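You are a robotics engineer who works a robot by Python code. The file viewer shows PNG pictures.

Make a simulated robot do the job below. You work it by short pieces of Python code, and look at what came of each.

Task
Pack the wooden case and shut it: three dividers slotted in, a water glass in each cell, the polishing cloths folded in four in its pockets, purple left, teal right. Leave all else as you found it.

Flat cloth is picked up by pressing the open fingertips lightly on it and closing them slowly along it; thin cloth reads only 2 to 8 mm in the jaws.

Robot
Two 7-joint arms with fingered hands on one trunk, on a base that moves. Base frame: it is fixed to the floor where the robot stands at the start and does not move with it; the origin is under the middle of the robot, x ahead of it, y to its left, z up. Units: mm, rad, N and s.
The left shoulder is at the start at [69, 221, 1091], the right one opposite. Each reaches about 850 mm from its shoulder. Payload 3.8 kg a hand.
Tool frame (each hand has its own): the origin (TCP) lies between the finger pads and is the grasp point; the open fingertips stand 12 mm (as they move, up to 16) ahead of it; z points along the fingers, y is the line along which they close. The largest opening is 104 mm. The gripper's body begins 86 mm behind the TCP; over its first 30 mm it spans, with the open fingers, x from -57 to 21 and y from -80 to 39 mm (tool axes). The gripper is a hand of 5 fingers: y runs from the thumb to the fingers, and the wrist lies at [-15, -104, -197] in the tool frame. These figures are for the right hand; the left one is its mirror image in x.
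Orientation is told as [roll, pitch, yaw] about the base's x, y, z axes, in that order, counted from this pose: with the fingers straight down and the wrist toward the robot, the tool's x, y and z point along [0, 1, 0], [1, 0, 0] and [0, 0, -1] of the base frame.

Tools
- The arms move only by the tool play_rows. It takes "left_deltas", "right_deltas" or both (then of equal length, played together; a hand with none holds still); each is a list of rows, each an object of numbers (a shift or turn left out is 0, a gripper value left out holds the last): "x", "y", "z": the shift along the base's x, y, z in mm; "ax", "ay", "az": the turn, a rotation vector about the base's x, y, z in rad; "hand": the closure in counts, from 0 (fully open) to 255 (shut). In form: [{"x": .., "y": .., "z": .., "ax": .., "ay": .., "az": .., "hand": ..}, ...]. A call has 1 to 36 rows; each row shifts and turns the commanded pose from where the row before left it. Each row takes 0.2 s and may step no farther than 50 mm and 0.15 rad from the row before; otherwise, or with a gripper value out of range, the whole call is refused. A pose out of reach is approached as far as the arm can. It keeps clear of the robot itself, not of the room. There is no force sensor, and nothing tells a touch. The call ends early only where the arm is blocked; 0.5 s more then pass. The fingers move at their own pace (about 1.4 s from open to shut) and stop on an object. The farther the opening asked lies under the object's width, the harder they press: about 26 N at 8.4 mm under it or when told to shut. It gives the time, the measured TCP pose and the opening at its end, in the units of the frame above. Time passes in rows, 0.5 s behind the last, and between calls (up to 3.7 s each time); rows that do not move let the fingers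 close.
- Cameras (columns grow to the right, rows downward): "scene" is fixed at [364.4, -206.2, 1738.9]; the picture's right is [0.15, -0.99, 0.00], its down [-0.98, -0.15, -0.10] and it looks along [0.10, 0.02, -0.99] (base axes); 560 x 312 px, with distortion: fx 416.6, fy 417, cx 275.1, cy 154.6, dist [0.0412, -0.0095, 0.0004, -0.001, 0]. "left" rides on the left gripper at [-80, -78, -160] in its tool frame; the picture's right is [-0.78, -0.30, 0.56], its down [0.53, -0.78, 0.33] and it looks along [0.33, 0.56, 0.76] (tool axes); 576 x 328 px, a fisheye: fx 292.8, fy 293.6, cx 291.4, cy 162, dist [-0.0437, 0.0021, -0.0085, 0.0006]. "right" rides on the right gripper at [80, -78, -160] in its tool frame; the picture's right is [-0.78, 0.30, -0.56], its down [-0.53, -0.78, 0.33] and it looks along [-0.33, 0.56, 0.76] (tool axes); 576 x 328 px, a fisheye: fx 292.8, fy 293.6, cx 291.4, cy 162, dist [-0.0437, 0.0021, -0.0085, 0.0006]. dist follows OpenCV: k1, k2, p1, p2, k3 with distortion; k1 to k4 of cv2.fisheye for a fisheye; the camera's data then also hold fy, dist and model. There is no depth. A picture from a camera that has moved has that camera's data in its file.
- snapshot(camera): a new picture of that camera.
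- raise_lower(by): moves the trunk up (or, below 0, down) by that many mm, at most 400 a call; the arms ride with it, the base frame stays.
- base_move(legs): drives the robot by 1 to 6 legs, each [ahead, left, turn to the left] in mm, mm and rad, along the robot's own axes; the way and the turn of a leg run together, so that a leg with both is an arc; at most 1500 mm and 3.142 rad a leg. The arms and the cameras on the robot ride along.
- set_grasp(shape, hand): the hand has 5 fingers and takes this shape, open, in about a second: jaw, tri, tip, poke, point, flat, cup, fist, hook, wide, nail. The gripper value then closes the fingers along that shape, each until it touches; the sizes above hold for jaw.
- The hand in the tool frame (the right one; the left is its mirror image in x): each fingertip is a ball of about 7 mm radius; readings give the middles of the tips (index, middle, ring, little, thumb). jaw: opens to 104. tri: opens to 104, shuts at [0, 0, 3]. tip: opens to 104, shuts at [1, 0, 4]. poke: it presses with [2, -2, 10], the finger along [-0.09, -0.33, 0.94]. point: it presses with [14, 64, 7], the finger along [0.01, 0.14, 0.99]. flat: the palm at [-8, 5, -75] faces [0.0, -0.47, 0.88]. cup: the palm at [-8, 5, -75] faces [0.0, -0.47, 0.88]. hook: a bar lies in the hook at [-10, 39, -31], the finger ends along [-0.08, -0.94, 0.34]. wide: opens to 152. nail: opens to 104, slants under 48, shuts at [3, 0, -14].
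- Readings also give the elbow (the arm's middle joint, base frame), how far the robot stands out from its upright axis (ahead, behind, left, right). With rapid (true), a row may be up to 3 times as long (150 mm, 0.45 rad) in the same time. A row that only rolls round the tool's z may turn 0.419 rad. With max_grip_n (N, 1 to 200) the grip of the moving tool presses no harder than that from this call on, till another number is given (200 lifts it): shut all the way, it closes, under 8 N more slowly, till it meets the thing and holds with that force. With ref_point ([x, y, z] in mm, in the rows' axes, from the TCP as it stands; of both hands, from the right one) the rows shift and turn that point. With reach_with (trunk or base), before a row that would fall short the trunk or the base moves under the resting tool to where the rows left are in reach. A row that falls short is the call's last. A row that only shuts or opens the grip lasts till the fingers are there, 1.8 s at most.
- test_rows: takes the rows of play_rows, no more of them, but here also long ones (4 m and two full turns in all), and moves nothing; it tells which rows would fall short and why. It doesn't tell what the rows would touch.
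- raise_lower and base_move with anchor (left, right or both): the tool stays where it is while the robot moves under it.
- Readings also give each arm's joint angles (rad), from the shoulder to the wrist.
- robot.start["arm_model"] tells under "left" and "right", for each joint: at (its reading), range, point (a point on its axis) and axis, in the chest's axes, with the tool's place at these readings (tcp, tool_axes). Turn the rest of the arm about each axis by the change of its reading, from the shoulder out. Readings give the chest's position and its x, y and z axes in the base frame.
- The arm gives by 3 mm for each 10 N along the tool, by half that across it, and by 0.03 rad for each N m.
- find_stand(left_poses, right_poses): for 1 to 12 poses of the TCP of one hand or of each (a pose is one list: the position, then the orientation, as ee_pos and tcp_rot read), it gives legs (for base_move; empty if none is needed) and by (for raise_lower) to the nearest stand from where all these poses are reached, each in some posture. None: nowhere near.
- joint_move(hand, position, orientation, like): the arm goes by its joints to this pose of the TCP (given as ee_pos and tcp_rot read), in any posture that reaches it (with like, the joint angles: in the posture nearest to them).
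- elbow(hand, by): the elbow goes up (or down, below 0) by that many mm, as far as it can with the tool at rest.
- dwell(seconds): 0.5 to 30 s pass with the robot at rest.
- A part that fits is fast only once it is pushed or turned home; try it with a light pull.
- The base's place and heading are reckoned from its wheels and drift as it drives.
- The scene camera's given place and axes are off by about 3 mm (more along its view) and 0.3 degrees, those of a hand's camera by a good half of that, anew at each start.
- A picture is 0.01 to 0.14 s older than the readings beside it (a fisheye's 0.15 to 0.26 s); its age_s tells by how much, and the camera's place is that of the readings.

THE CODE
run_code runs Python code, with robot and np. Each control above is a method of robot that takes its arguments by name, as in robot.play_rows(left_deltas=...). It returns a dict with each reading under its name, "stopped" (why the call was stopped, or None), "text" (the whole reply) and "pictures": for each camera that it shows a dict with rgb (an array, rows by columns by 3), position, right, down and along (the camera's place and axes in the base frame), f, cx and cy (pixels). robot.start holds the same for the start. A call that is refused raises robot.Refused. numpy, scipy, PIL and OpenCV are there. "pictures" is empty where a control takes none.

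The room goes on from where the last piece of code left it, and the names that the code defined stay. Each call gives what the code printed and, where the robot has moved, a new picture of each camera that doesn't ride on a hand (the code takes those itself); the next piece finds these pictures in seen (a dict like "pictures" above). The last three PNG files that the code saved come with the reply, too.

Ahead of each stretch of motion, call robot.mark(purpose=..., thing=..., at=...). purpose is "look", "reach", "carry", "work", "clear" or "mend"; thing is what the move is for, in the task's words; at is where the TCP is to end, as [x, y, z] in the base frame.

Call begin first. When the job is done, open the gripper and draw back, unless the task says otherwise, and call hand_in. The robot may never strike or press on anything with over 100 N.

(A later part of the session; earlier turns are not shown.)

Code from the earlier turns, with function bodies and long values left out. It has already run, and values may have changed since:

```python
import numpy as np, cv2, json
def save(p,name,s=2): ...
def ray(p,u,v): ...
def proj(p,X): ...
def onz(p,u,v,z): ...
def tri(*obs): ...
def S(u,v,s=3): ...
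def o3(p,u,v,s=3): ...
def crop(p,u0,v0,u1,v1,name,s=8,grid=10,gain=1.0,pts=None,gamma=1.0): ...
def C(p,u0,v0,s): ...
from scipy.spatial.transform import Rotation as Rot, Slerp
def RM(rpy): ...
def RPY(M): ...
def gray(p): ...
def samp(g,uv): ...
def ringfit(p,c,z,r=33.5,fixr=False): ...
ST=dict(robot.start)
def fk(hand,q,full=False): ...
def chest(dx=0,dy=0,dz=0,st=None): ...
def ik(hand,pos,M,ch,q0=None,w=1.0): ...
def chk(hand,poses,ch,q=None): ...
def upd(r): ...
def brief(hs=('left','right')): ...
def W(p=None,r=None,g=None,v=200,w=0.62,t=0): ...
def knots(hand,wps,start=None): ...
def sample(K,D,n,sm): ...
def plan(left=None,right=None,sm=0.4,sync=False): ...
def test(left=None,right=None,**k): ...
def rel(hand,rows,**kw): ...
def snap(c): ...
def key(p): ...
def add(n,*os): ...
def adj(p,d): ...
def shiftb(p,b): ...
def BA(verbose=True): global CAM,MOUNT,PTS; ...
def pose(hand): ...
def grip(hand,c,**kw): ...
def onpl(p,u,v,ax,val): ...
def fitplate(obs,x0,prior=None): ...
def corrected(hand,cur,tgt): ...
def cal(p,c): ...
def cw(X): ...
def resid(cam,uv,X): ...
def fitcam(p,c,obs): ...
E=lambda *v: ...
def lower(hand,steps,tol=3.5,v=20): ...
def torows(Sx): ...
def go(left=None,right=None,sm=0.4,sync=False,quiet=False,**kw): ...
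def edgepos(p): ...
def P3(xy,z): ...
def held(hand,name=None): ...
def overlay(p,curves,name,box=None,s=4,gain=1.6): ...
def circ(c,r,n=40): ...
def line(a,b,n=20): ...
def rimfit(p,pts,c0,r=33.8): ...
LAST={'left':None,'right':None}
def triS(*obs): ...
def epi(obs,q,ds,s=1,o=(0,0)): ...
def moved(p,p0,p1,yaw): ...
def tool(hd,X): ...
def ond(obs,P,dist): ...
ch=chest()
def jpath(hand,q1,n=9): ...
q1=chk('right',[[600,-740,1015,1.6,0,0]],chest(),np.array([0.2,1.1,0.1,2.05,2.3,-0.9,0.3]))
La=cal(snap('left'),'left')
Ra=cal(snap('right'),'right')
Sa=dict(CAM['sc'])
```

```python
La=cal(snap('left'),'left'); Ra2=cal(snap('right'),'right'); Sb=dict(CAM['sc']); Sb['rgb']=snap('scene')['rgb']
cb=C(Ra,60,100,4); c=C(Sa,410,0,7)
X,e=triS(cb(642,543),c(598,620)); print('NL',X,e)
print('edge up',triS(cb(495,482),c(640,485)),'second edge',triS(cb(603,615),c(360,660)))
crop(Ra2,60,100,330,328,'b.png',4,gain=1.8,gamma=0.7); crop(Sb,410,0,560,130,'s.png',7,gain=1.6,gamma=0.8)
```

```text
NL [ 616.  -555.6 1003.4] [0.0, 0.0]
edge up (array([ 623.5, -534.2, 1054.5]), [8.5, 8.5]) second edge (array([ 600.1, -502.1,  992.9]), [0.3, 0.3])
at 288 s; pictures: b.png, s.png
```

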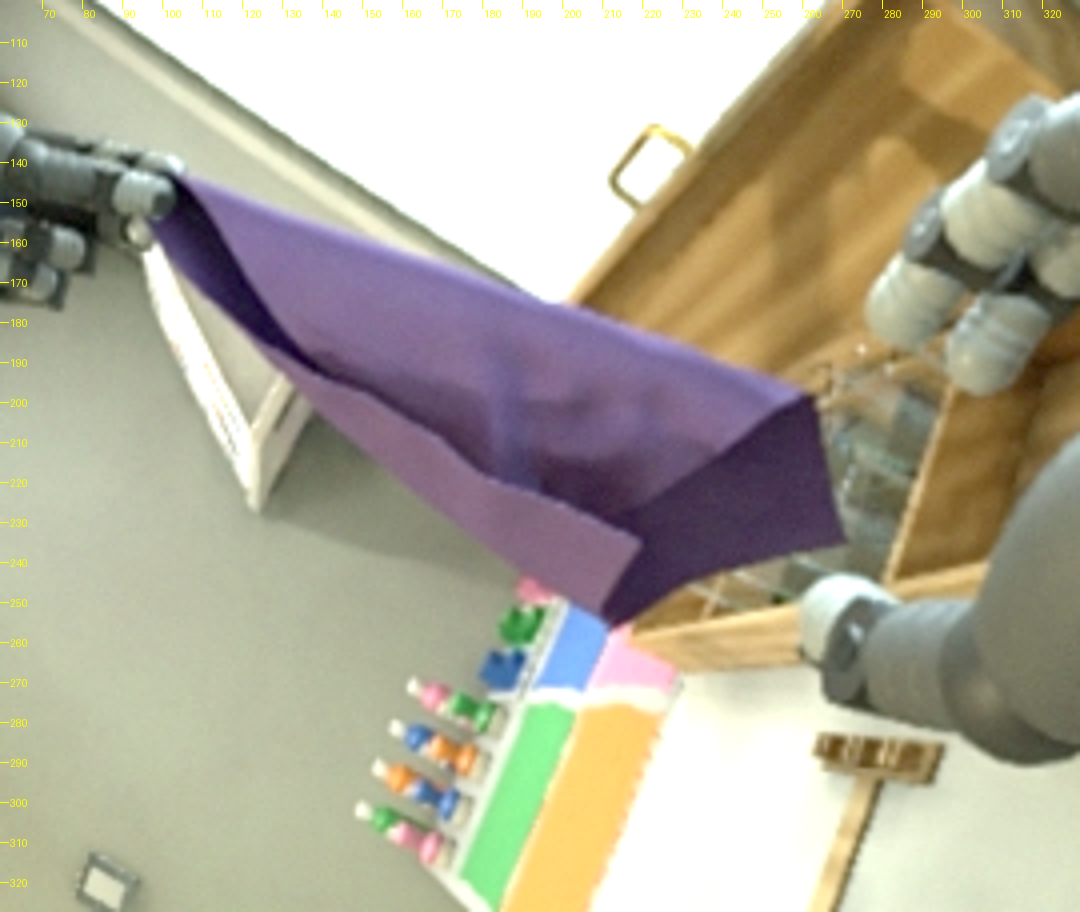

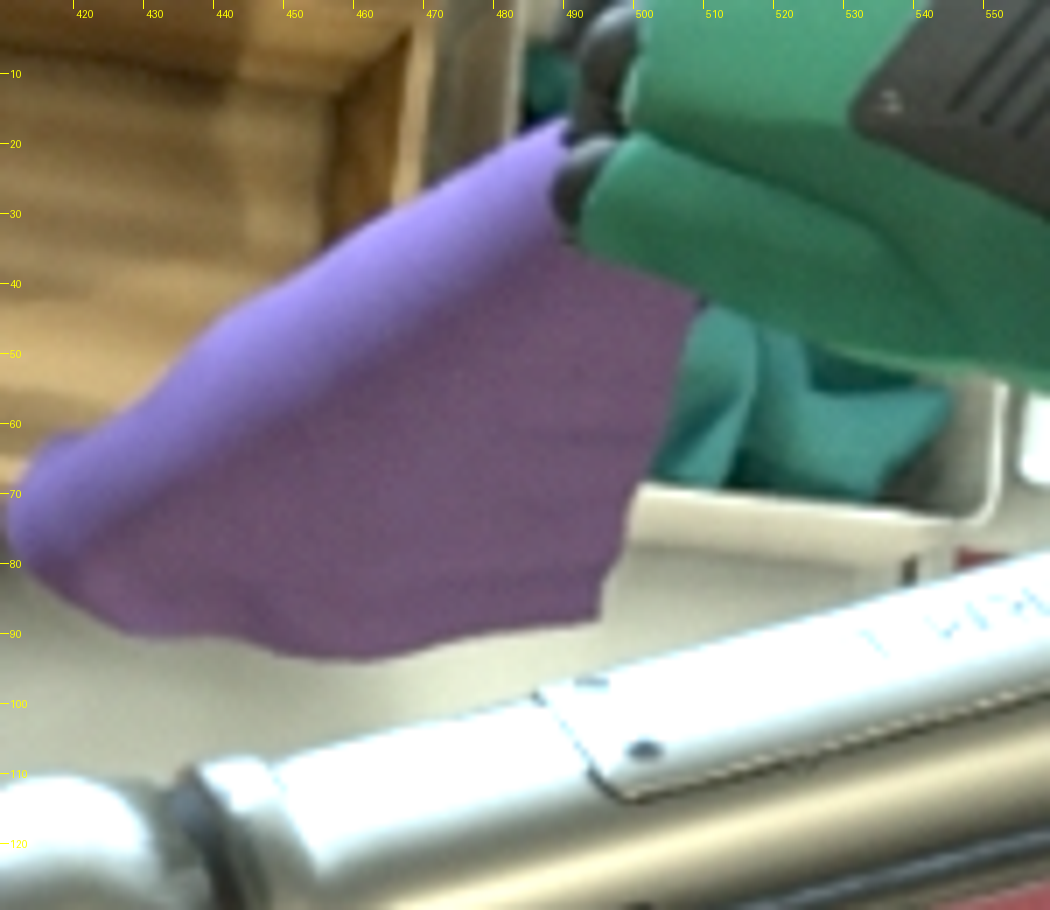

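```python
Rw=[W([625,-600,1000],[1.8,0,0.2],172,v=130),W([621,-572,1006],v=70),W(t=0.3)]
test(right=Rw+[W([614,-538,1013])])
```

```text
every row is in reach
right fingertips at the last pose, as now bent (base frame): [[640.0, -531.0, 1023.0], [639.0, -528.0, 1006.0], [616.0, -587.0, 977.0], [615.0, -591.0, 963.0], [584.0, -541.0, 1014.0]]
at 288 s; pictures: scene
```

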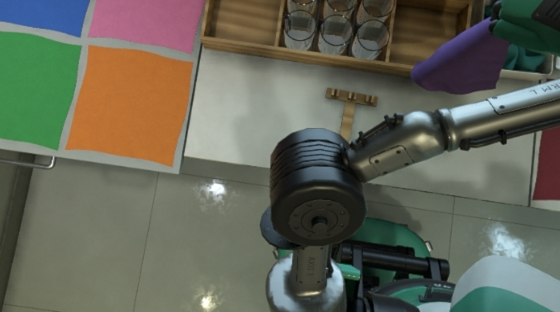

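```python
robot.mark(purpose='mend',thing='purple cloth',at=[614,-538,1013])
go(right=[W([626,-600,1000],[1.8,0,0.2],172,v=130),W([614,-538,1013],v=70),W(t=0.3)])
Ra1=cal(snap('right'),'right'); crop(Ra1,170,130,350,290,'b0.png',6,gain=1.8,gamma=0.7)
Sa=dict(CAM['sc']); Sa['rgb']=snap('scene')['rgb']; crop(Sa,440,40,560,135,'s.png',8,gain=1.6,gamma=0.8)
print(proj(Ra1,np.array([[616,-555.6,1003.4]])))
```

```text
right [611.2, -538.9, 1015.1] [1.804, -0.001, 0.201] w 34.2 q [0.47, 0.74, -0.41, 2.0, 2.24, -0.5, 0.4] el [271.6, -909.0, 882.0]
t 290.9 stopped None chest [147.8, -503.3, 1100.7]
[[311.7126096  214.29577196]]
at 291 s; pictures: scene, b0.png, s.png
```

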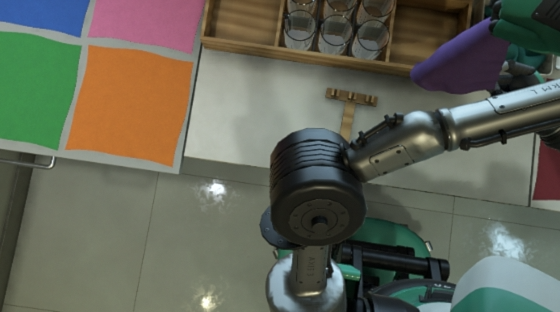

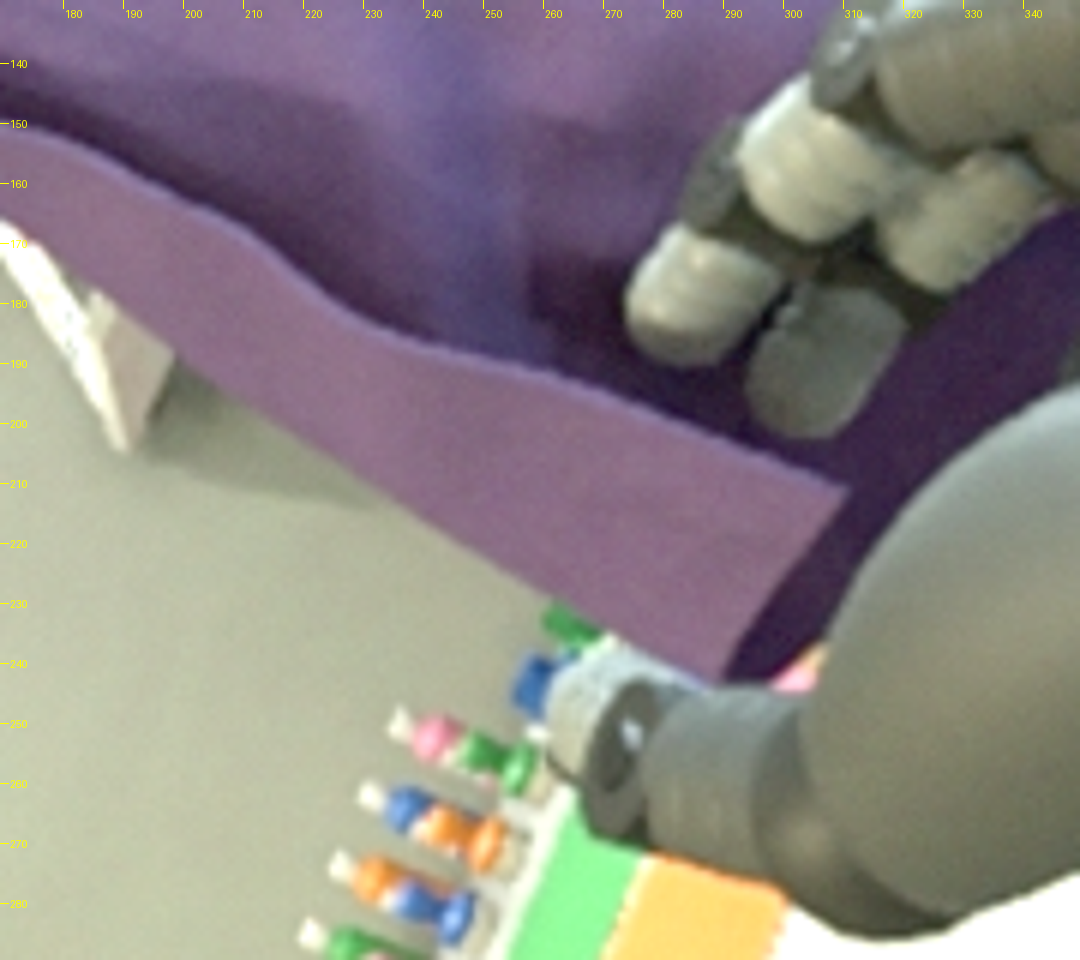

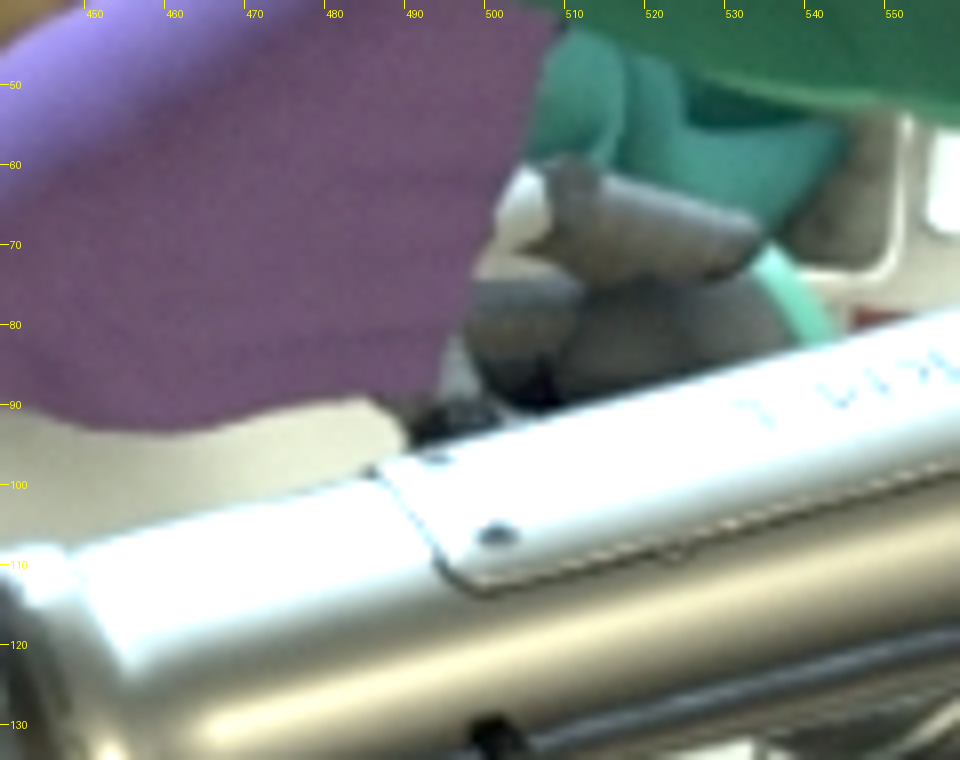

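```python
Lw=[W(t=1.3),W([630,-470,1185],[-0.4,0,1.05],v=100),W([600,-475,1130],[-0.4,0,0.95],v=100),W([590,-480,1100],[-0.4,0,0.9],v=100),W(t=0.8)]
Rw=[W(g=255,t=1.3),W([603,-610,1045],[1.35,0,0.15],v=100),W([592,-675,1080],[0.8,0,0.05],v=100),W([590,-692,1100],[0.4,0,0],v=100),W(t=0.8)]
r=robot.test_rows(**{hd+'_deltas':torows(Sx) for hd,Sx in plan(Lw,Rw,sync=True).items()}); print(r['text'][:200])
if r['text'].startswith('every'):
    grip('right',255,max_grip_n=15)
    go(left=Lw[1:],right=Rw[1:],sync=True)
    La=cal(snap('left'),'left'); Ra=cal(snap('right'),'right'); Sa=dict(CAM['sc']); Sa['rgb']=snap('scene')['rgb']
    crop(La,200,0,576,328,'a.png',3,gain=1.8,gamma=0.8); crop(Ra,0,0,376,328,'b.png',3,gain=1.8,gamma=0.8); crop(Sa,390,40,560,185,'s.png',7,gain=1.6,gamma=0.8)
```

```text
every row is in reach
left fingertips at the last pose, as now bent (base frame): [[600.0, -485.0, 1100.0], [580.0, -477.0, 1094.0], [550.0, -454.0, 1151.0], [539.0, -447.0, 1151.0], [588.0, -484.0, 1
right [611.2, -539.0, 1014.7] [1.804, -0.001, 0.201] w 0.0 q [0.47, 0.74, -0.41, 2.0, 2.24, -0.5, 0.4] el [271.6, -909.0, 882.0]
t 292.9 stopped None chest [147.8, -503.3, 1100.7]
[[9.8, 3.6, 5.3], [-8.3, 4.2, 6.3], [-24.3, -6.9, -54.6], [-36.8, -7.7, -62.3], [1.1, -7.3, 4.9]]
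left [592.2, -482.3, 1100.2] [-0.4, 0.0, 0.9] w 0.0 q [2.52, 0.44, -1.7, 1.95, 1.55, -1.74, 2.44] el [391.6, -183.2, 1274.0]
right [589.8, -691.3, 1099.3] [0.398, -0.004, 0.006] w 0.0 q [1.43, 1.13, -0.55, 2.12, 1.49, -1.57, 1.02] el [327.5, -979.2, 1066.8]
t 296.7 stopped None chest [147.5, -504.3, 1096.8]
at 297 s; pictures: scene, a.png, b.png, s.png
```

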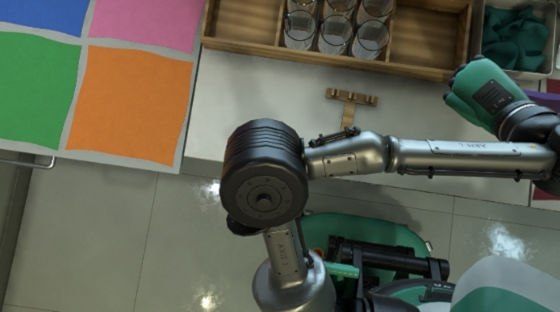

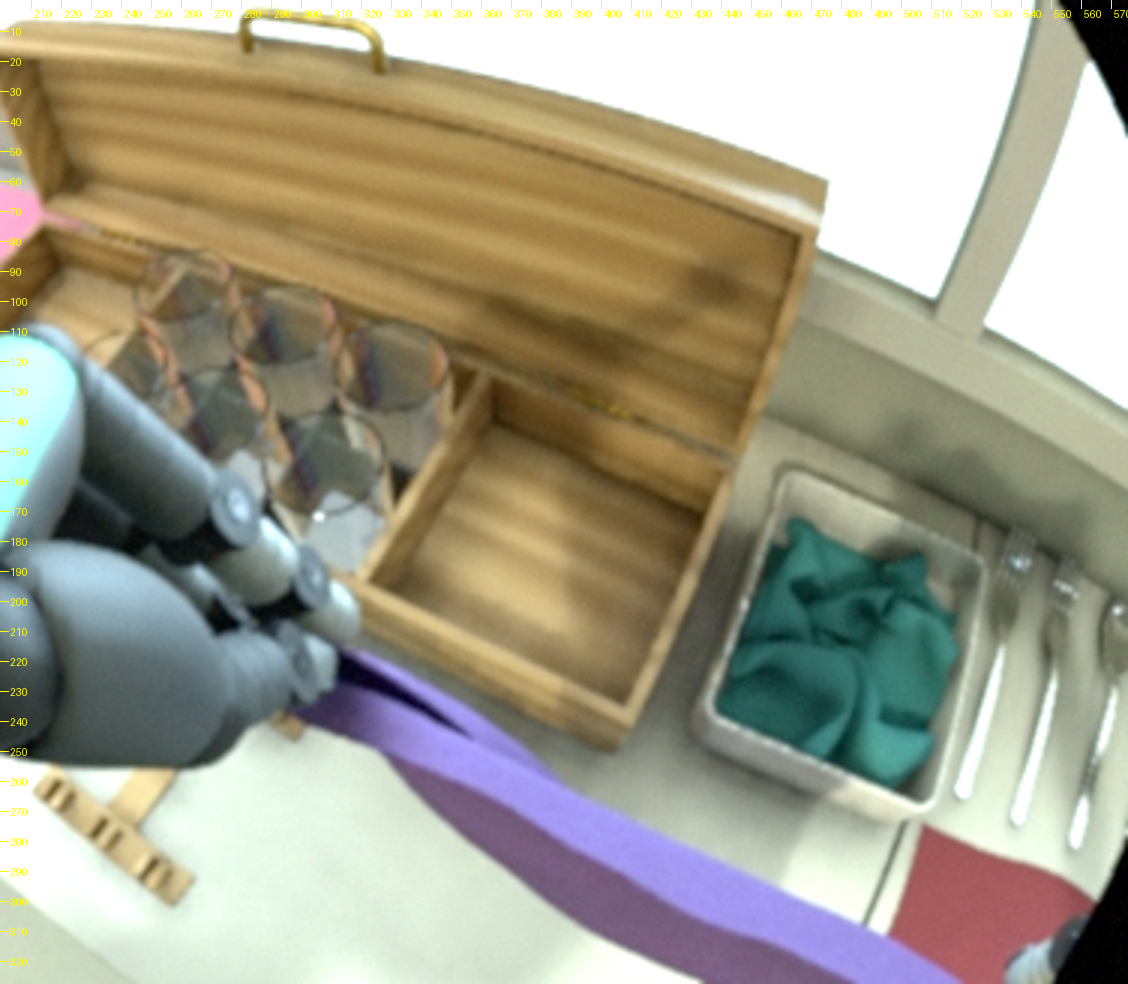

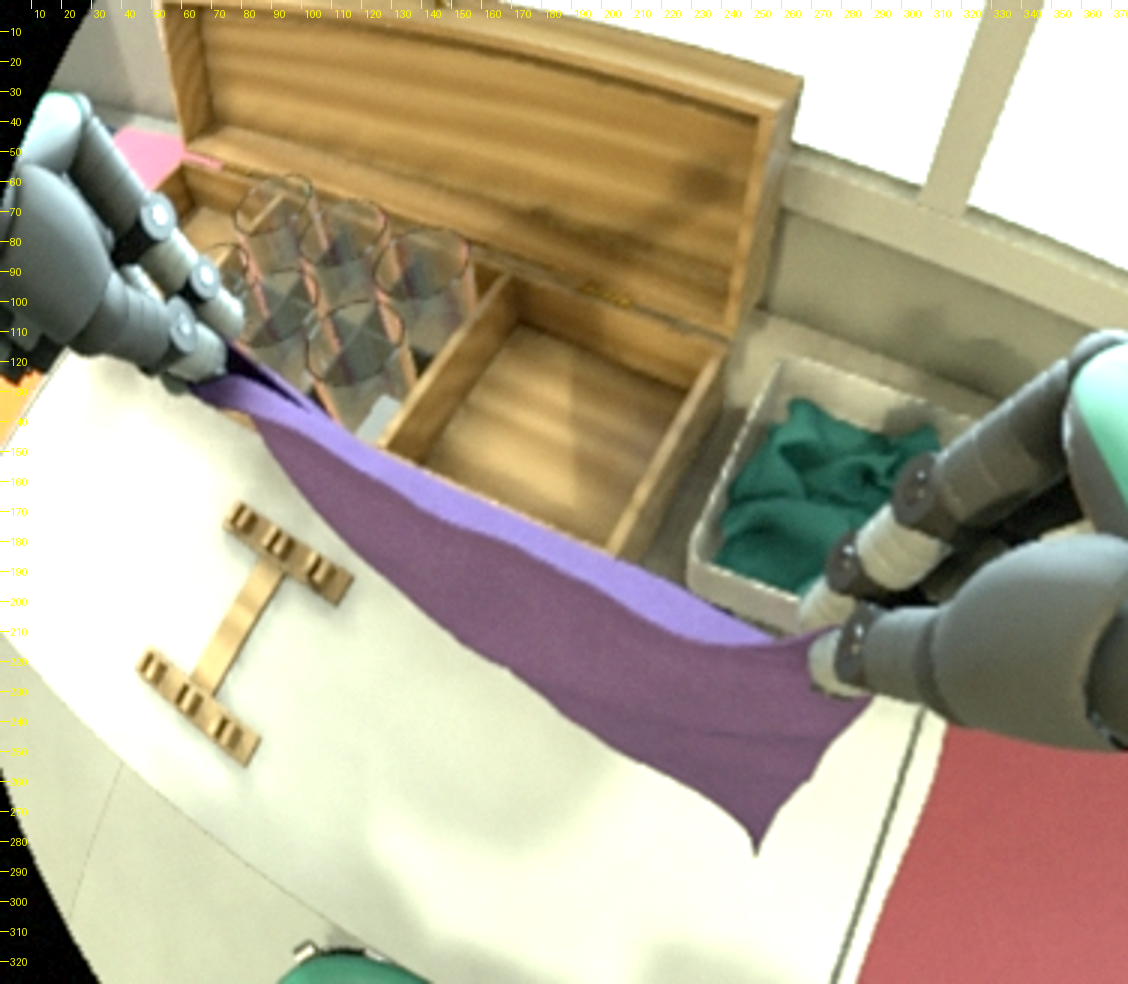

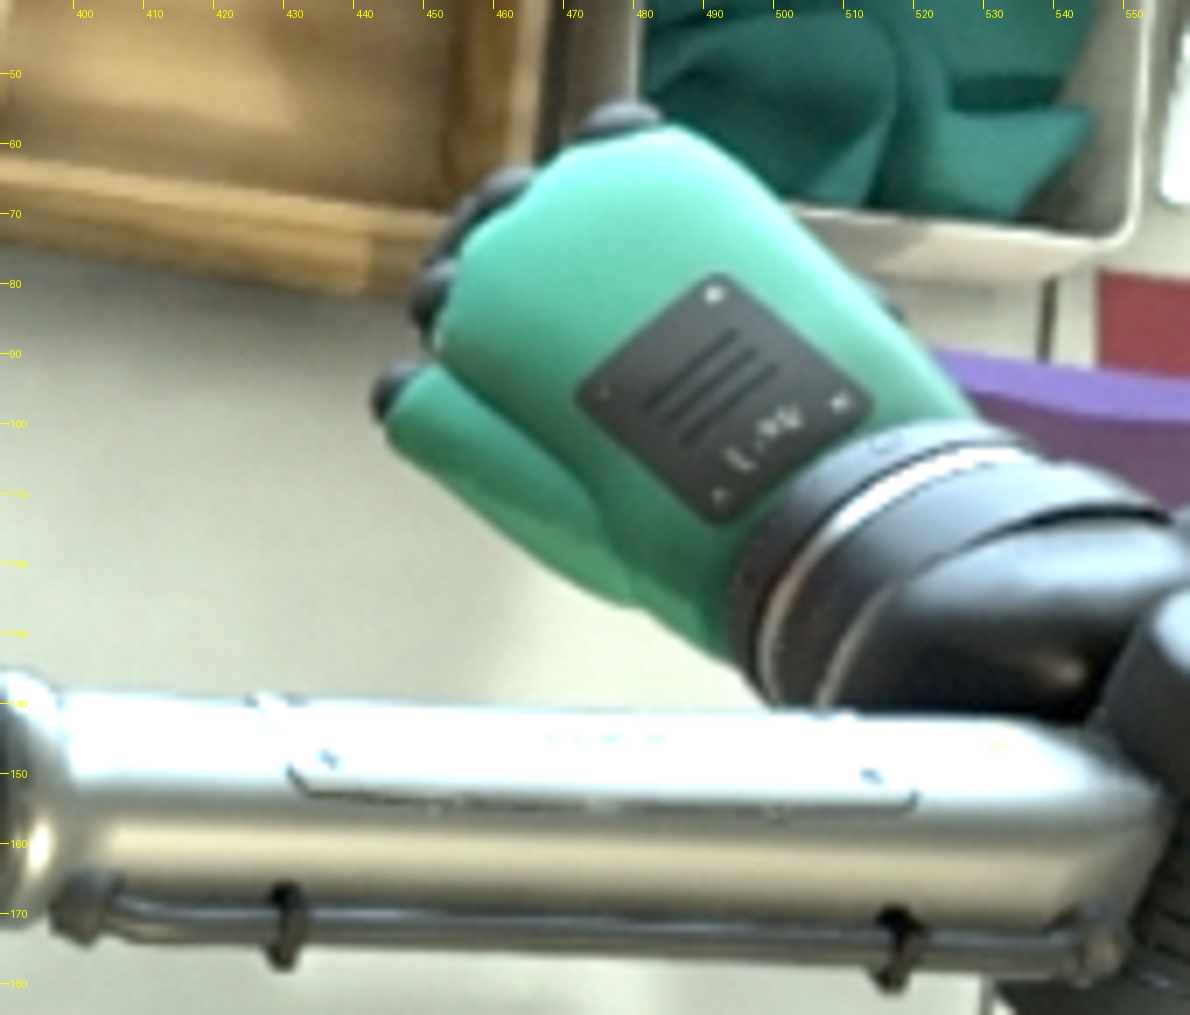

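```python
RX=lambda a:Rot.from_rotvec([a,0,0]).as_matrix()
M1=RX(-1.05)@RM([-0.3,0,1.45]); print(M1.round(2),RPY(M1))
r1=list(RPY(M1))
chk('left',[[590,-480,1100]+r1,[505,-480,1030]+r1,[620,-480,915]+r1,[505,-480,810]+r1],chest())
test(left=[W([590,-480,1100],M1),W([505,-480,1030]),W([620,-480,915]),W([510,-480,810])],right=[W([590,-692,1100]),W([505,-692,1030]),W([620,-692,915]),W([510,-692,805])],sync=True)
```

```text
[[-0.95  0.12  0.29]
 [-0.2   0.49 -0.85]
 [-0.25 -0.86 -0.44]] [-0.50706338  1.03743376  1.33151061]
left [590.0, -480.0, 1100.0, -0.51, 1.04, 1.33] err 0.0 0.0 marg 0.13 [ 2.55  0.85 -1.84  2.03  2.03 -1.15  2.88] [ 345.  -83. 1233.]
left [505.0, -480.0, 1030.0, -0.51, 1.04, 1.33] err 0.5 0.007 marg 0.0 [ 2.97  0.85 -2.28  2.42  2.07 -0.81  3.  ] [ 281.  -78. 1276.]
left [620.0, -480.0, 915.0, -0.51, 1.04, 1.33] err 0.0 0.0 marg 0.17 [ 1.11  0.72 -0.85  2.11  1.13 -1.51  2.83] [ 381. -107.  959.]
left [505.0, -480.0, 810.0, -0.51, 1.04, 1.33] err 0.0 0.0 marg 0.07 [ 0.22  0.45 -0.49  2.44  0.53 -1.66  2.55] [ 215. -169.  820.]
left hand would fall short: row 18, 19, 20, 21, 22 (row 18: joint 3, 7 at its end (1 is at the shoulder); short by 11.0 mm and 0.0 rad; another posture of the arm reaches the last pose; with reach_with the robot looks for a place from which the rows are in reach)
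left fingertips at the last pose, as now bent (base frame): [[520.0, -480.0, 808.0], [499.0, -486.0, 808.0], [466.0, -431.0, 837.0], [453.0, -430.0, 837.0], [509.0, -485.0, 812.0]]
right fingertips at the last pose, as now bent (base frame): [[515.0, -683.0, 804.0], [513.0, -697.0, 797.0], [505.0, -740.0, 855.0], [504.0, -754.0, 856.0], [507.0, -689.0, 802.0]]
at 298 s; pictures: scene
```

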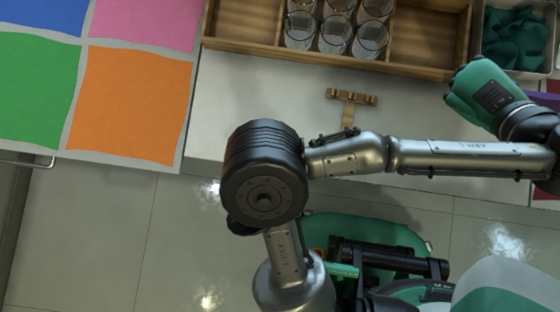

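```python
for sp,x0 in ((1.2,540),(1.0,530)):
    M1=RX(-1.1)@RM([-0.3,0,sp])
    test(left=[W([595,-480,1085],M1),W([x0,-480,1030]),W([x0+115,-480,915]),W([x0+10,-480,810])],right=[W([595,-692,1085]),W([x0,-692,1030]),W([x0+115,-692,915]),W([x0+10,-692,805])],sync=True)
```

```text
every row is in reach
left fingertips at the last pose, as now bent (base frame): [[560.0, -482.0, 810.0], [539.0, -485.0, 805.0], [508.0, -425.0, 824.0], [495.0, -422.0, 822.0], [548.0, -485.0, 812.0]]
right fingertips at the last pose, as now bent (base frame): [[555.0, -683.0, 805.0], [553.0, -697.0, 798.0], [546.0, -740.0, 856.0], [545.0, -754.0, 856.0], [547.0, -689.0, 802.0]]
every row is in reach
left fingertips at the last pose, as now bent (base frame): [[549.0, -483.0, 812.0], [530.0, -484.0, 804.0], [501.0, -422.0, 818.0], [489.0, -418.0, 813.0], [537.0, -485.0, 812.0]]
right fingertips at the last pose, as now bent (base frame): [[545.0, -683.0, 805.0], [543.0, -697.0, 798.0], [535.0, -740.0, 855.0], [535.0, -754.0, 856.0], [537.0, -689.0, 802.0]]
at 298 s; pictures: scene
```

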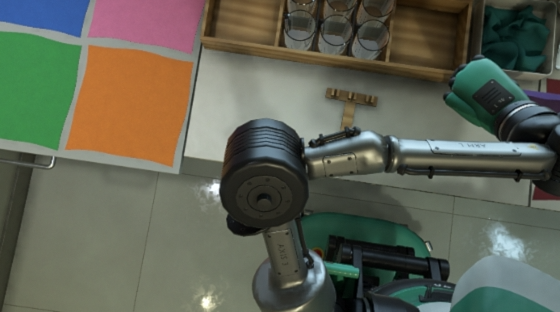

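```python
M1=RX(-1.1)@RM([-0.3,0,1.2])
robot.mark(purpose='mend',thing='purple cloth',at=[575,-480,1075])
go(left=[W([575,-478,1075],M1),W(t=1.0)],right=[W([575,-692,1075]),W(t=1.0)],sync=True)
La=cal(snap('left'),'left'); Ra=cal(snap('right'),'right'); Sa=dict(CAM['sc']); Sa['rgb']=snap('scene')['rgb']
crop(La,100,0,576,328,'a.png',3,gain=1.8,gamma=0.8); crop(Ra,0,0,376,328,'b.png',3,gain=1.8,gamma=0.8); crop(Sa,390,40,560,185,'s.png',7,gain=1.6,gamma=0.8)
```

```text
left [576.4, -477.9, 1074.3] [-0.926, 0.982, 0.853] w 0.0 q [2.2, 1.03, -1.56, 2.27, 1.66, -1.09, 2.88] el [343.4, -45.7, 1164.3]
right [575.8, -692.5, 1074.8] [0.398, -0.004, 0.006] w 0.0 q [1.32, 1.23, -0.52, 2.22, 1.5, -1.48, 1.03] el [300.9, -994.7, 1065.5]
t 301.6 stopped None chest [147.3, -504.2, 1097.2]
at 302 s; pictures: scene, a.png, b.png, s.png
```

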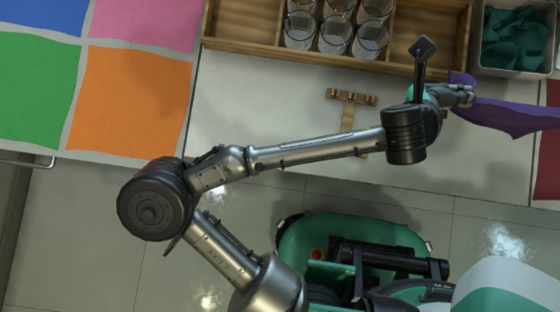

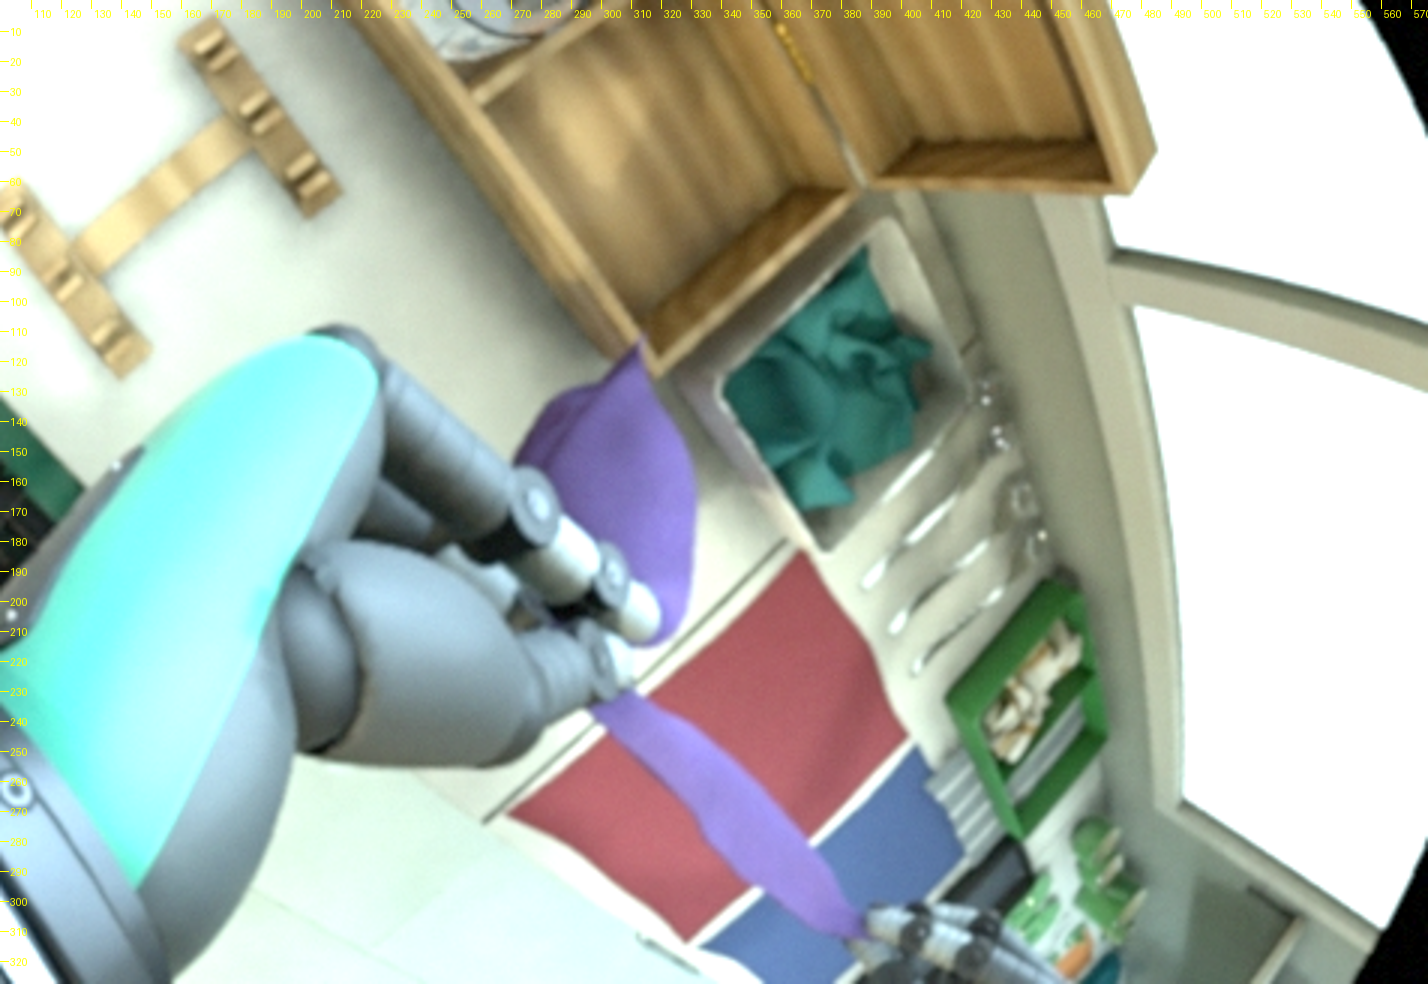

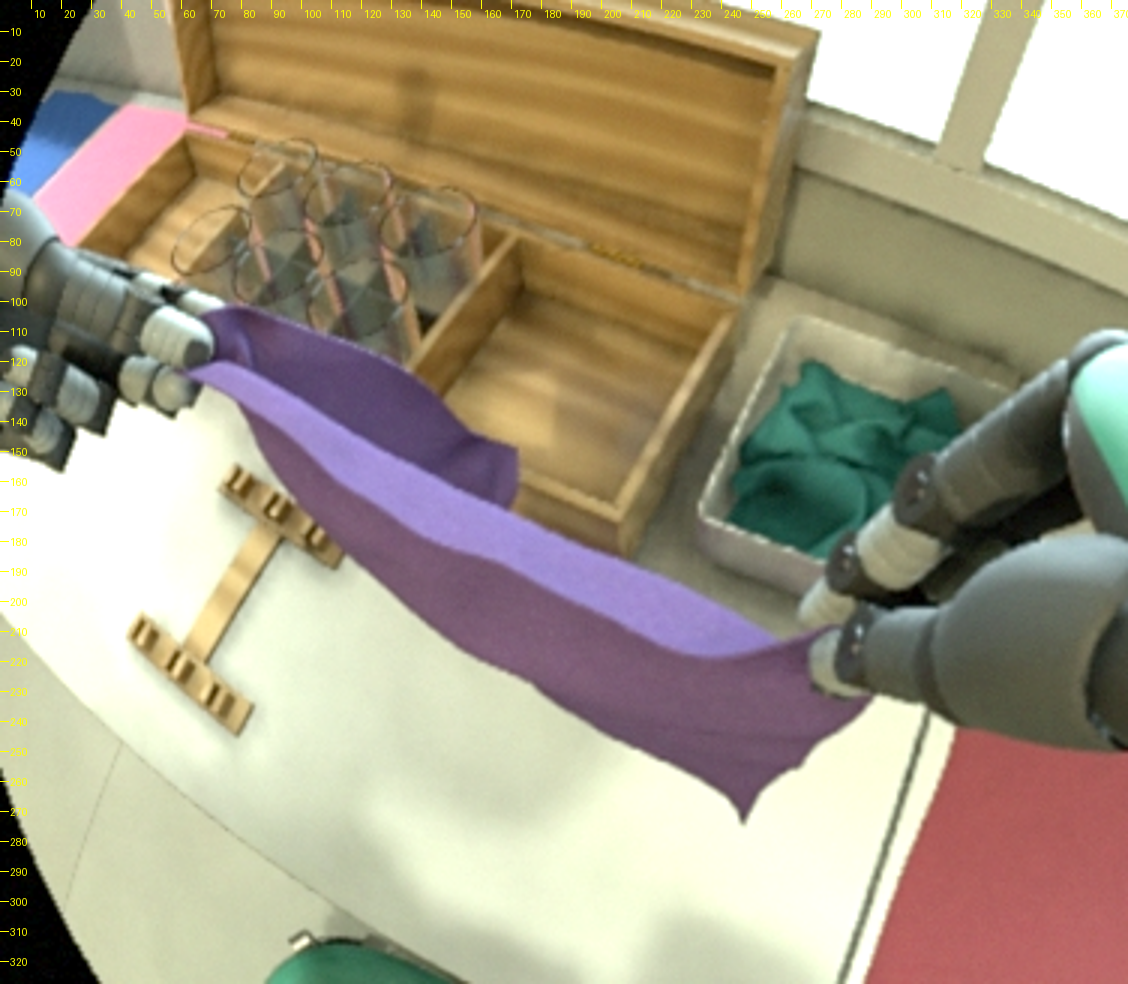

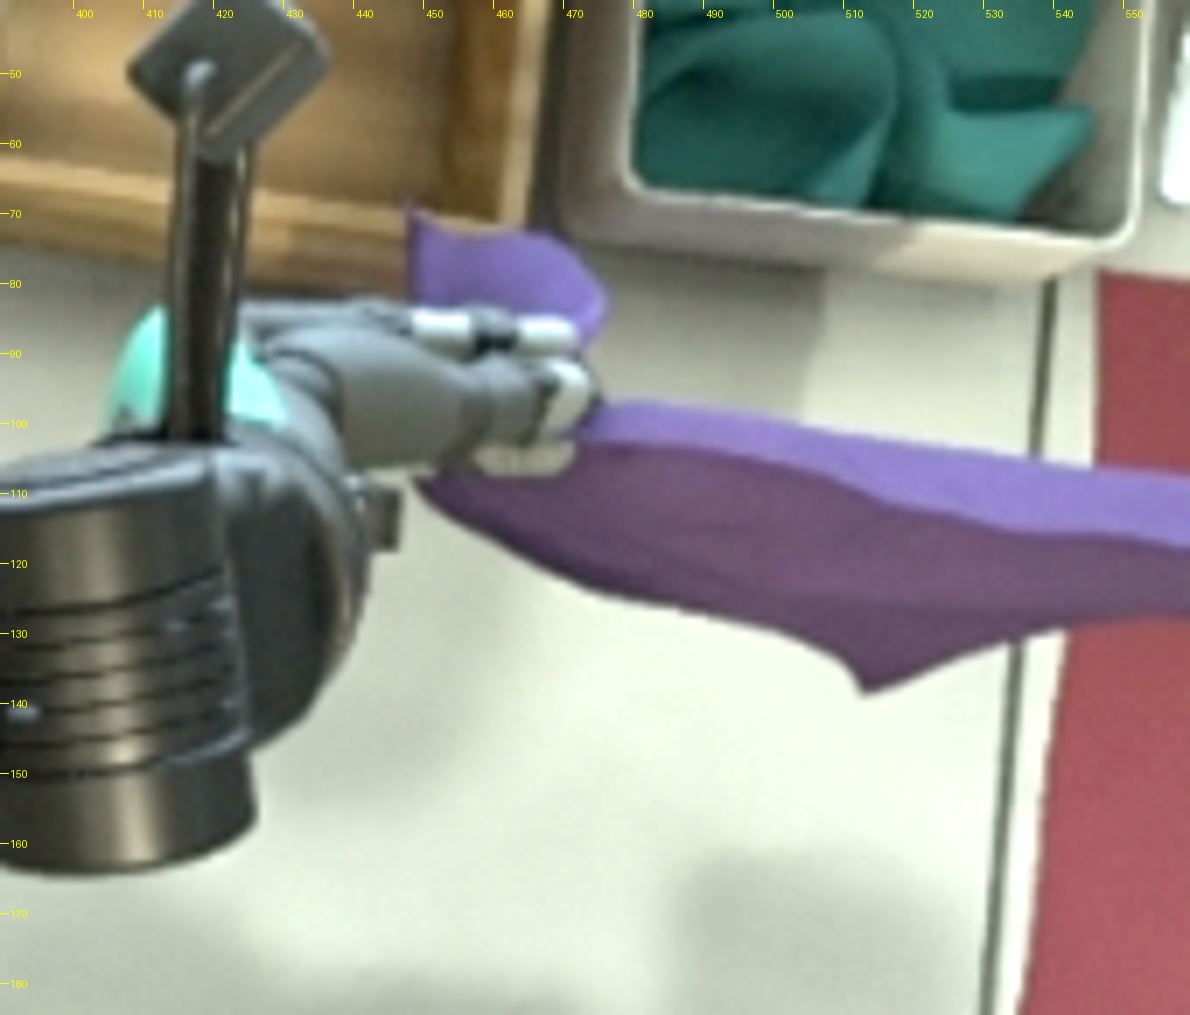

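```python
La=cal(snap('left'),'left'); Ra=cal(snap('right'),'right'); Sa=dict(CAM['sc']); Sa['rgb']=snap('scene')['rgb']
ca=C(La,100,0,3); cb=C(Ra,0,0,3); c=C(Sa,390,40,7)
print('FR',tri(ca(641,338),cb(519,447)),triS(ca(641,338),c(410,200)))
print('NR',triS(cb(745,825),c(865,695)))
print('edge',tri(ca(695,480),cb(380,355)),tri(ca(670,640),cb(240,305)))
crop(La,230,90,420,320,'a.png',4,gain=1.8,gamma=0.8); crop(Ra,30,80,300,290,'b.png',4,gain=1.8,gamma=0.8); crop(Sa,430,55,560,150,'s.png',8,gain=1.6,gamma=0.8)
```

```text
FR (array([ 680.1, -515.5,  896.2]), [0.5, 0.5]) (array([ 663.1, -491.6,  945.3]), [0.8, 0.8])
NR (array([ 569.1, -685. ,  834.5]), [1.2, 1.2])
edge (array([ 629.1, -503.3, 1019.1]), [0.7, 0.7]) (array([ 589.4, -490.4, 1078.8]), [1.5, 1.5])
at 303 s; pictures: a.png, b.png, s.png
```

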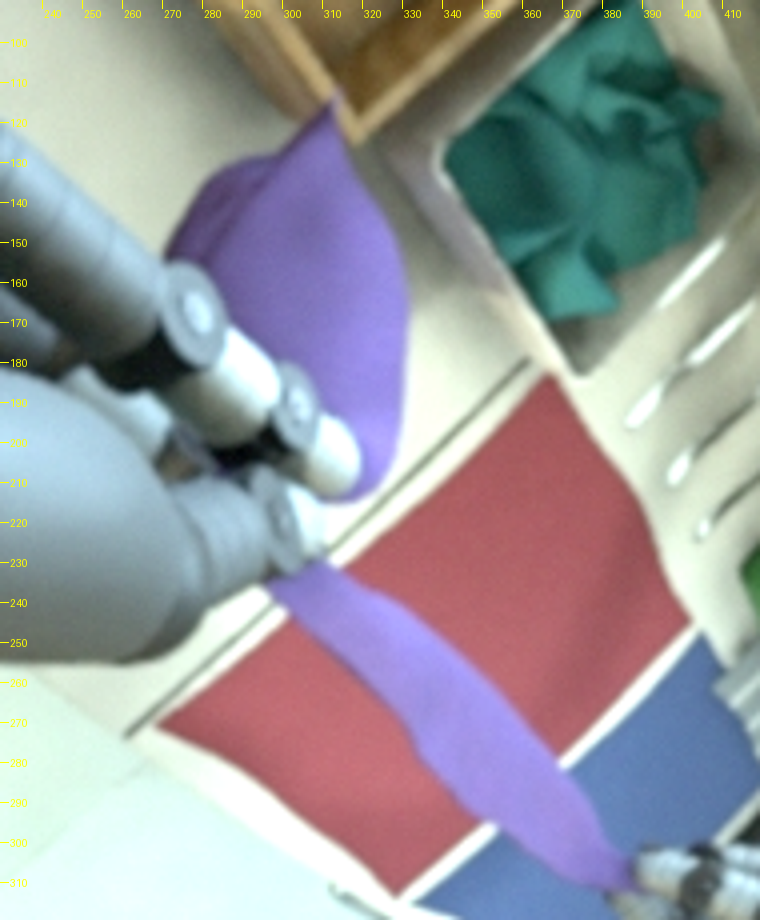

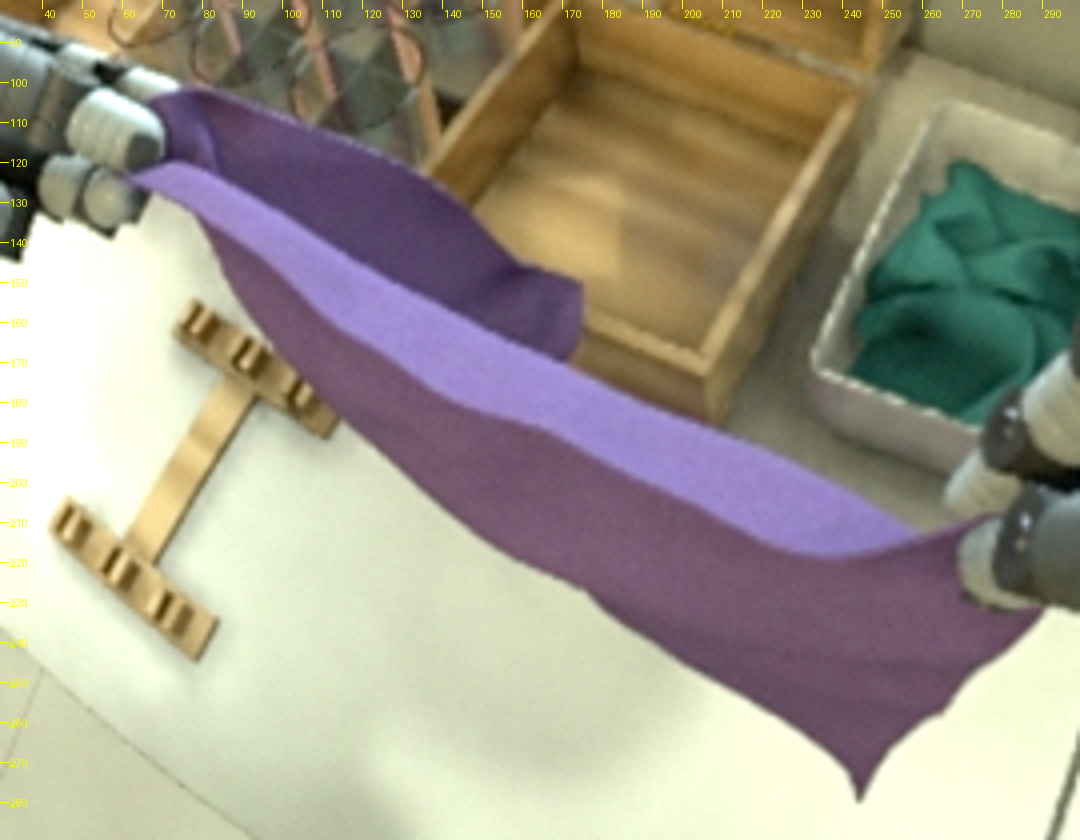

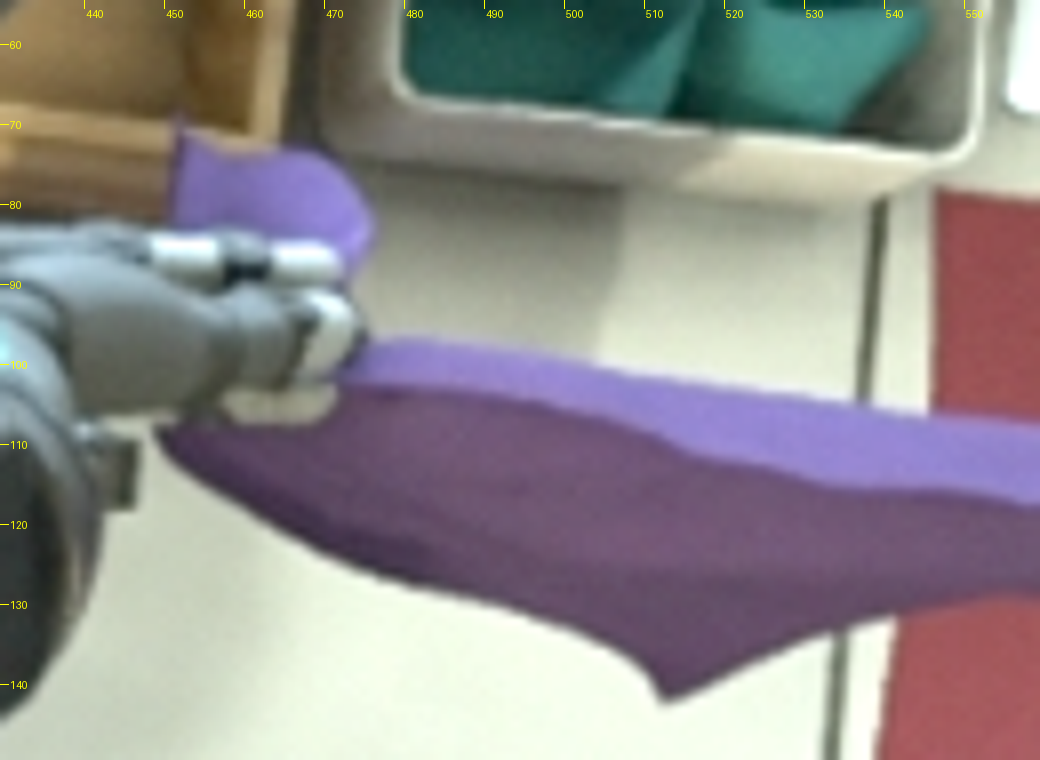

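```python
RY=lambda a:Rot.from_rotvec([0,a,0]).as_matrix(); RZ=lambda a:Rot.from_rotvec([0,0,a]).as_matrix()
ch=chest()
for P in ([575,-478,1075],[540,-470,1030],[500,-470,1030]):
  for extra_yaw in (0,0.4):
    q=np.array(ST['left_joint angles']); out=[]
    for a in np.arange(0,1.9,0.3):
        M=RZ(extra_yaw*min(1,a/0.6))@RY(a)@M1
        q,e,er,mg,el=ik('left',P,M,ch,q); out.append((round(a,1),e,er,mg))
    print(P,extra_yaw,out,q.round(2),el)
print((RY(1.2)@M1).round(2))
```

```text
[575, -478, 1075] 0 [(np.float64(0.0), np.float64(0.0), np.float64(0.0), np.float64(0.13)), (np.float64(0.3), np.float64(0.0), np.float64(0.0), np.float64(0.27)), (np.float64(0.6), np.float64(0.0), np.float64(0.0), np.float64(0.32)), (np.float64(0.9), np.float64(0.0), np.float64(0.0), np.float64(0.29)), (np.float64(1.2), np.float64(0.0), np.float64(0.0), np.float64(0.21)), (np.float64(1.5), np.float64(0.0), np.float64(0.0), np.float64(0.07)), (np.float64(1.8), np.float64(9.9), np.float64(0.105), np.float64(0.0))] [ 1.85  0.47 -1.52  1.1   2.86 -2.01  3.  ] [ 458. -176. 1110.]
[575, -478, 1075] 0.4 [(np.float64(0.0), np.float64(0.0), np.float64(0.0), np.float64(0.13)), (np.float64(0.3), np.float64(0.0), np.float64(0.0), np.float64(0.01)), (np.float64(0.6), np.float64(0.0), np.float64(0.0), np.float64(0.0)), (np.float64(0.9), np.float64(0.0), np.float64(0.0), np.float64(0.01)), (np.float64(1.2), np.float64(0.0), np.float64(0.0), np.float64(0.0)), (np.float64(1.5), np.float64(6.9), np.float64(0.073), np.float64(0.0)), (np.float64(1.8), np.float64(20.4), np.float64(0.216), np.float64(0.0))] [ 1.81  0.77 -1.51  1.47  2.86 -1.57  3.  ] [ 415. -100. 1099.]
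[540, -470, 1030] 0 [(np.float64(0.0), np.float64(0.0), np.float64(0.0), np.float64(0.07)), (np.float64(0.3), np.float64(0.0), np.float64(0.0), np.float64(0.15)), (np.float64(0.6), np.float64(0.0), np.float64(0.0), np.float64(0.28)), (np.float64(0.9), np.float64(0.0), np.float64(0.0), np.float64(0.29)), (np.float64(1.2), np.float64(0.0), np.float64(0.0), np.float64(0.22)), (np.float64(1.5), np.float64(0.0), np.float64(0.0), np.float64(0.1)), (np.float64(1.8), np.float64(4.9), np.float64(0.046), np.float64(0.0))] [ 1.79  0.6  -1.57  1.33  2.86 -1.91  3.  ] [ 443. -143. 1093.]
[540, -470, 1030] 0.4 [(np.float64(0.0), np.float64(0.0), np.float64(0.0), np.float64(0.07)), (np.float64(0.3), np.float64(7.6), np.float64(0.065), np.float64(0.0)), (np.float64(0.6), np.float64(30.3), np.float64(0.263), np.float64(0.0)), (np.float64(0.9), np.float64(0.0), np.float64(0.0), np.float64(0.0)), (np.float64(1.2), np.float64(0.0), np.float64(0.0), np.float64(0.01)), (np.float64(1.5), np.float64(1.4), np.float64(0.014), np.float64(0.0)), (np.float64(1.8), np.float64(14.5), np.float64(0.144), np.float64(0.0))] [ 1.77  0.9  -1.58  1.68  2.86 -1.47  3.  ] [ 389.  -71. 1088.]
[500, -470, 1030] 0 [(np.float64(0.0), np.float64(7.9), np.float64(0.043), np.float64(0.0)), (np.float64(0.3), np.float64(0.0), np.float64(0.0), np.float64(0.11)), (np.float64(0.6), np.float64(0.0), np.float64(0.0), np.float64(0.22)), (np.float64(0.9), np.float64(0.0), np.float64(0.0), np.float64(0.24)), (np.float64(1.2), np.float64(0.0), np.float64(0.0), np.float64(0.19)), (np.float64(1.5), np.float64(0.0), np.float64(0.0), np.float64(0.07)), (np.float64(1.8), np.float64(8.0), np.float64(0.071), np.float64(0.0))] [ 1.8   0.71 -1.57  1.55  2.86 -1.8   3.  ] [ 426. -114. 1093.]
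[500, -470, 1030] 0.4 [(np.float64(0.0), np.float64(7.9), np.float64(0.043), np.float64(0.0)), (np.float64(0.3), np.float64(2.8), np.float64(0.038), np.float64(0.0)), (np.float64(0.6), np.float64(5.4), np.float64(0.064), np.float64(0.0)), (np.float64(0.9), np.float64(0.0), np.float64(0.001), np.float64(0.0)), (np.float64(1.2), np.float64(0.0), np.float64(0.0), np.float64(0.0)), (np.float64(1.5), np.float64(3.8), np.float64(0.035), np.float64(0.0)), (np.float64(1.8), np.float64(16.8), np.float64(0.153), np.float64(0.0))] [ 1.77  1.01 -1.59  1.87  2.86 -1.38  3.  ] [ 365.  -50. 1088.]
[[-0.74 -0.64 -0.22]
 [-0.11  0.42 -0.9 ]
 [ 0.67 -0.64 -0.38]]
at 303 s; pictures: none, as the robot has not moved
```

```python
M2=RY(1.3)@M1
Lw=[W([555,-478,1062],RY(0.65)@M1),W([535,-478,1048],M2),W(t=1.0)]; Rw=[W([555,-692,1062]),W([535,-692,1048],[0.4,0.1,0.1]),W(t=1.0)]
def ok(L=None,R=None,**k):
    a={}
    for hd,Sx in plan(L,R,**k).items():
        while len(Sx)>37: Sx=Sx[:-1:2]+[Sx[-1]]
        a[hd+'_deltas']=torows(Sx)
    t=robot.test_rows(**a)['text']; good=t.startswith('every')
    if not good: print(t.split('\n')[0:2])
    return good
def pics(la=(100,0,576,328),ra=(0,0,376,328),sa=(390,40,560,185)):
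    global La,Ra,Sa
    La=cal(snap('left'),'left'); Ra=cal(snap('right'),'right'); Sa=dict(CAM['sc']); Sa['rgb']=snap('scene')['rgb']
    if la: crop(La,*la,'a.png',3,gain=1.7,gamma=0.8)
    if ra: crop(Ra,*ra,'b.png',3,gain=1.7,gamma=0.8)
    if sa: crop(Sa,*sa,'s.png',7,gain=1.6,gamma=0.8)
if ok(Lw,Rw,sync=True):
    robot.mark(purpose='work',thing='purple cloth',at=[535,-478,1048])
    go(left=Lw,right=Rw,sync=True); pics()
```

```text
left [534.6, -478.9, 1048.6] [1.123, 0.609, 2.603] w 0.0 q [2.01, 0.72, -1.59, 1.6, 2.64, -1.68, 2.9] el [419.9, -111.8, 1144.3]
right [535.5, -692.2, 1047.7] [0.402, 0.105, 0.103] w 0.0 q [1.23, 1.35, -0.48, 2.28, 1.68, -1.43, 0.96] el [269.5, -1007.5, 1070.4]
t 307.0 stopped None chest [149.1, -502.9, 1098.6]
at 307 s; pictures: scene, a.png, b.png, s.png
```

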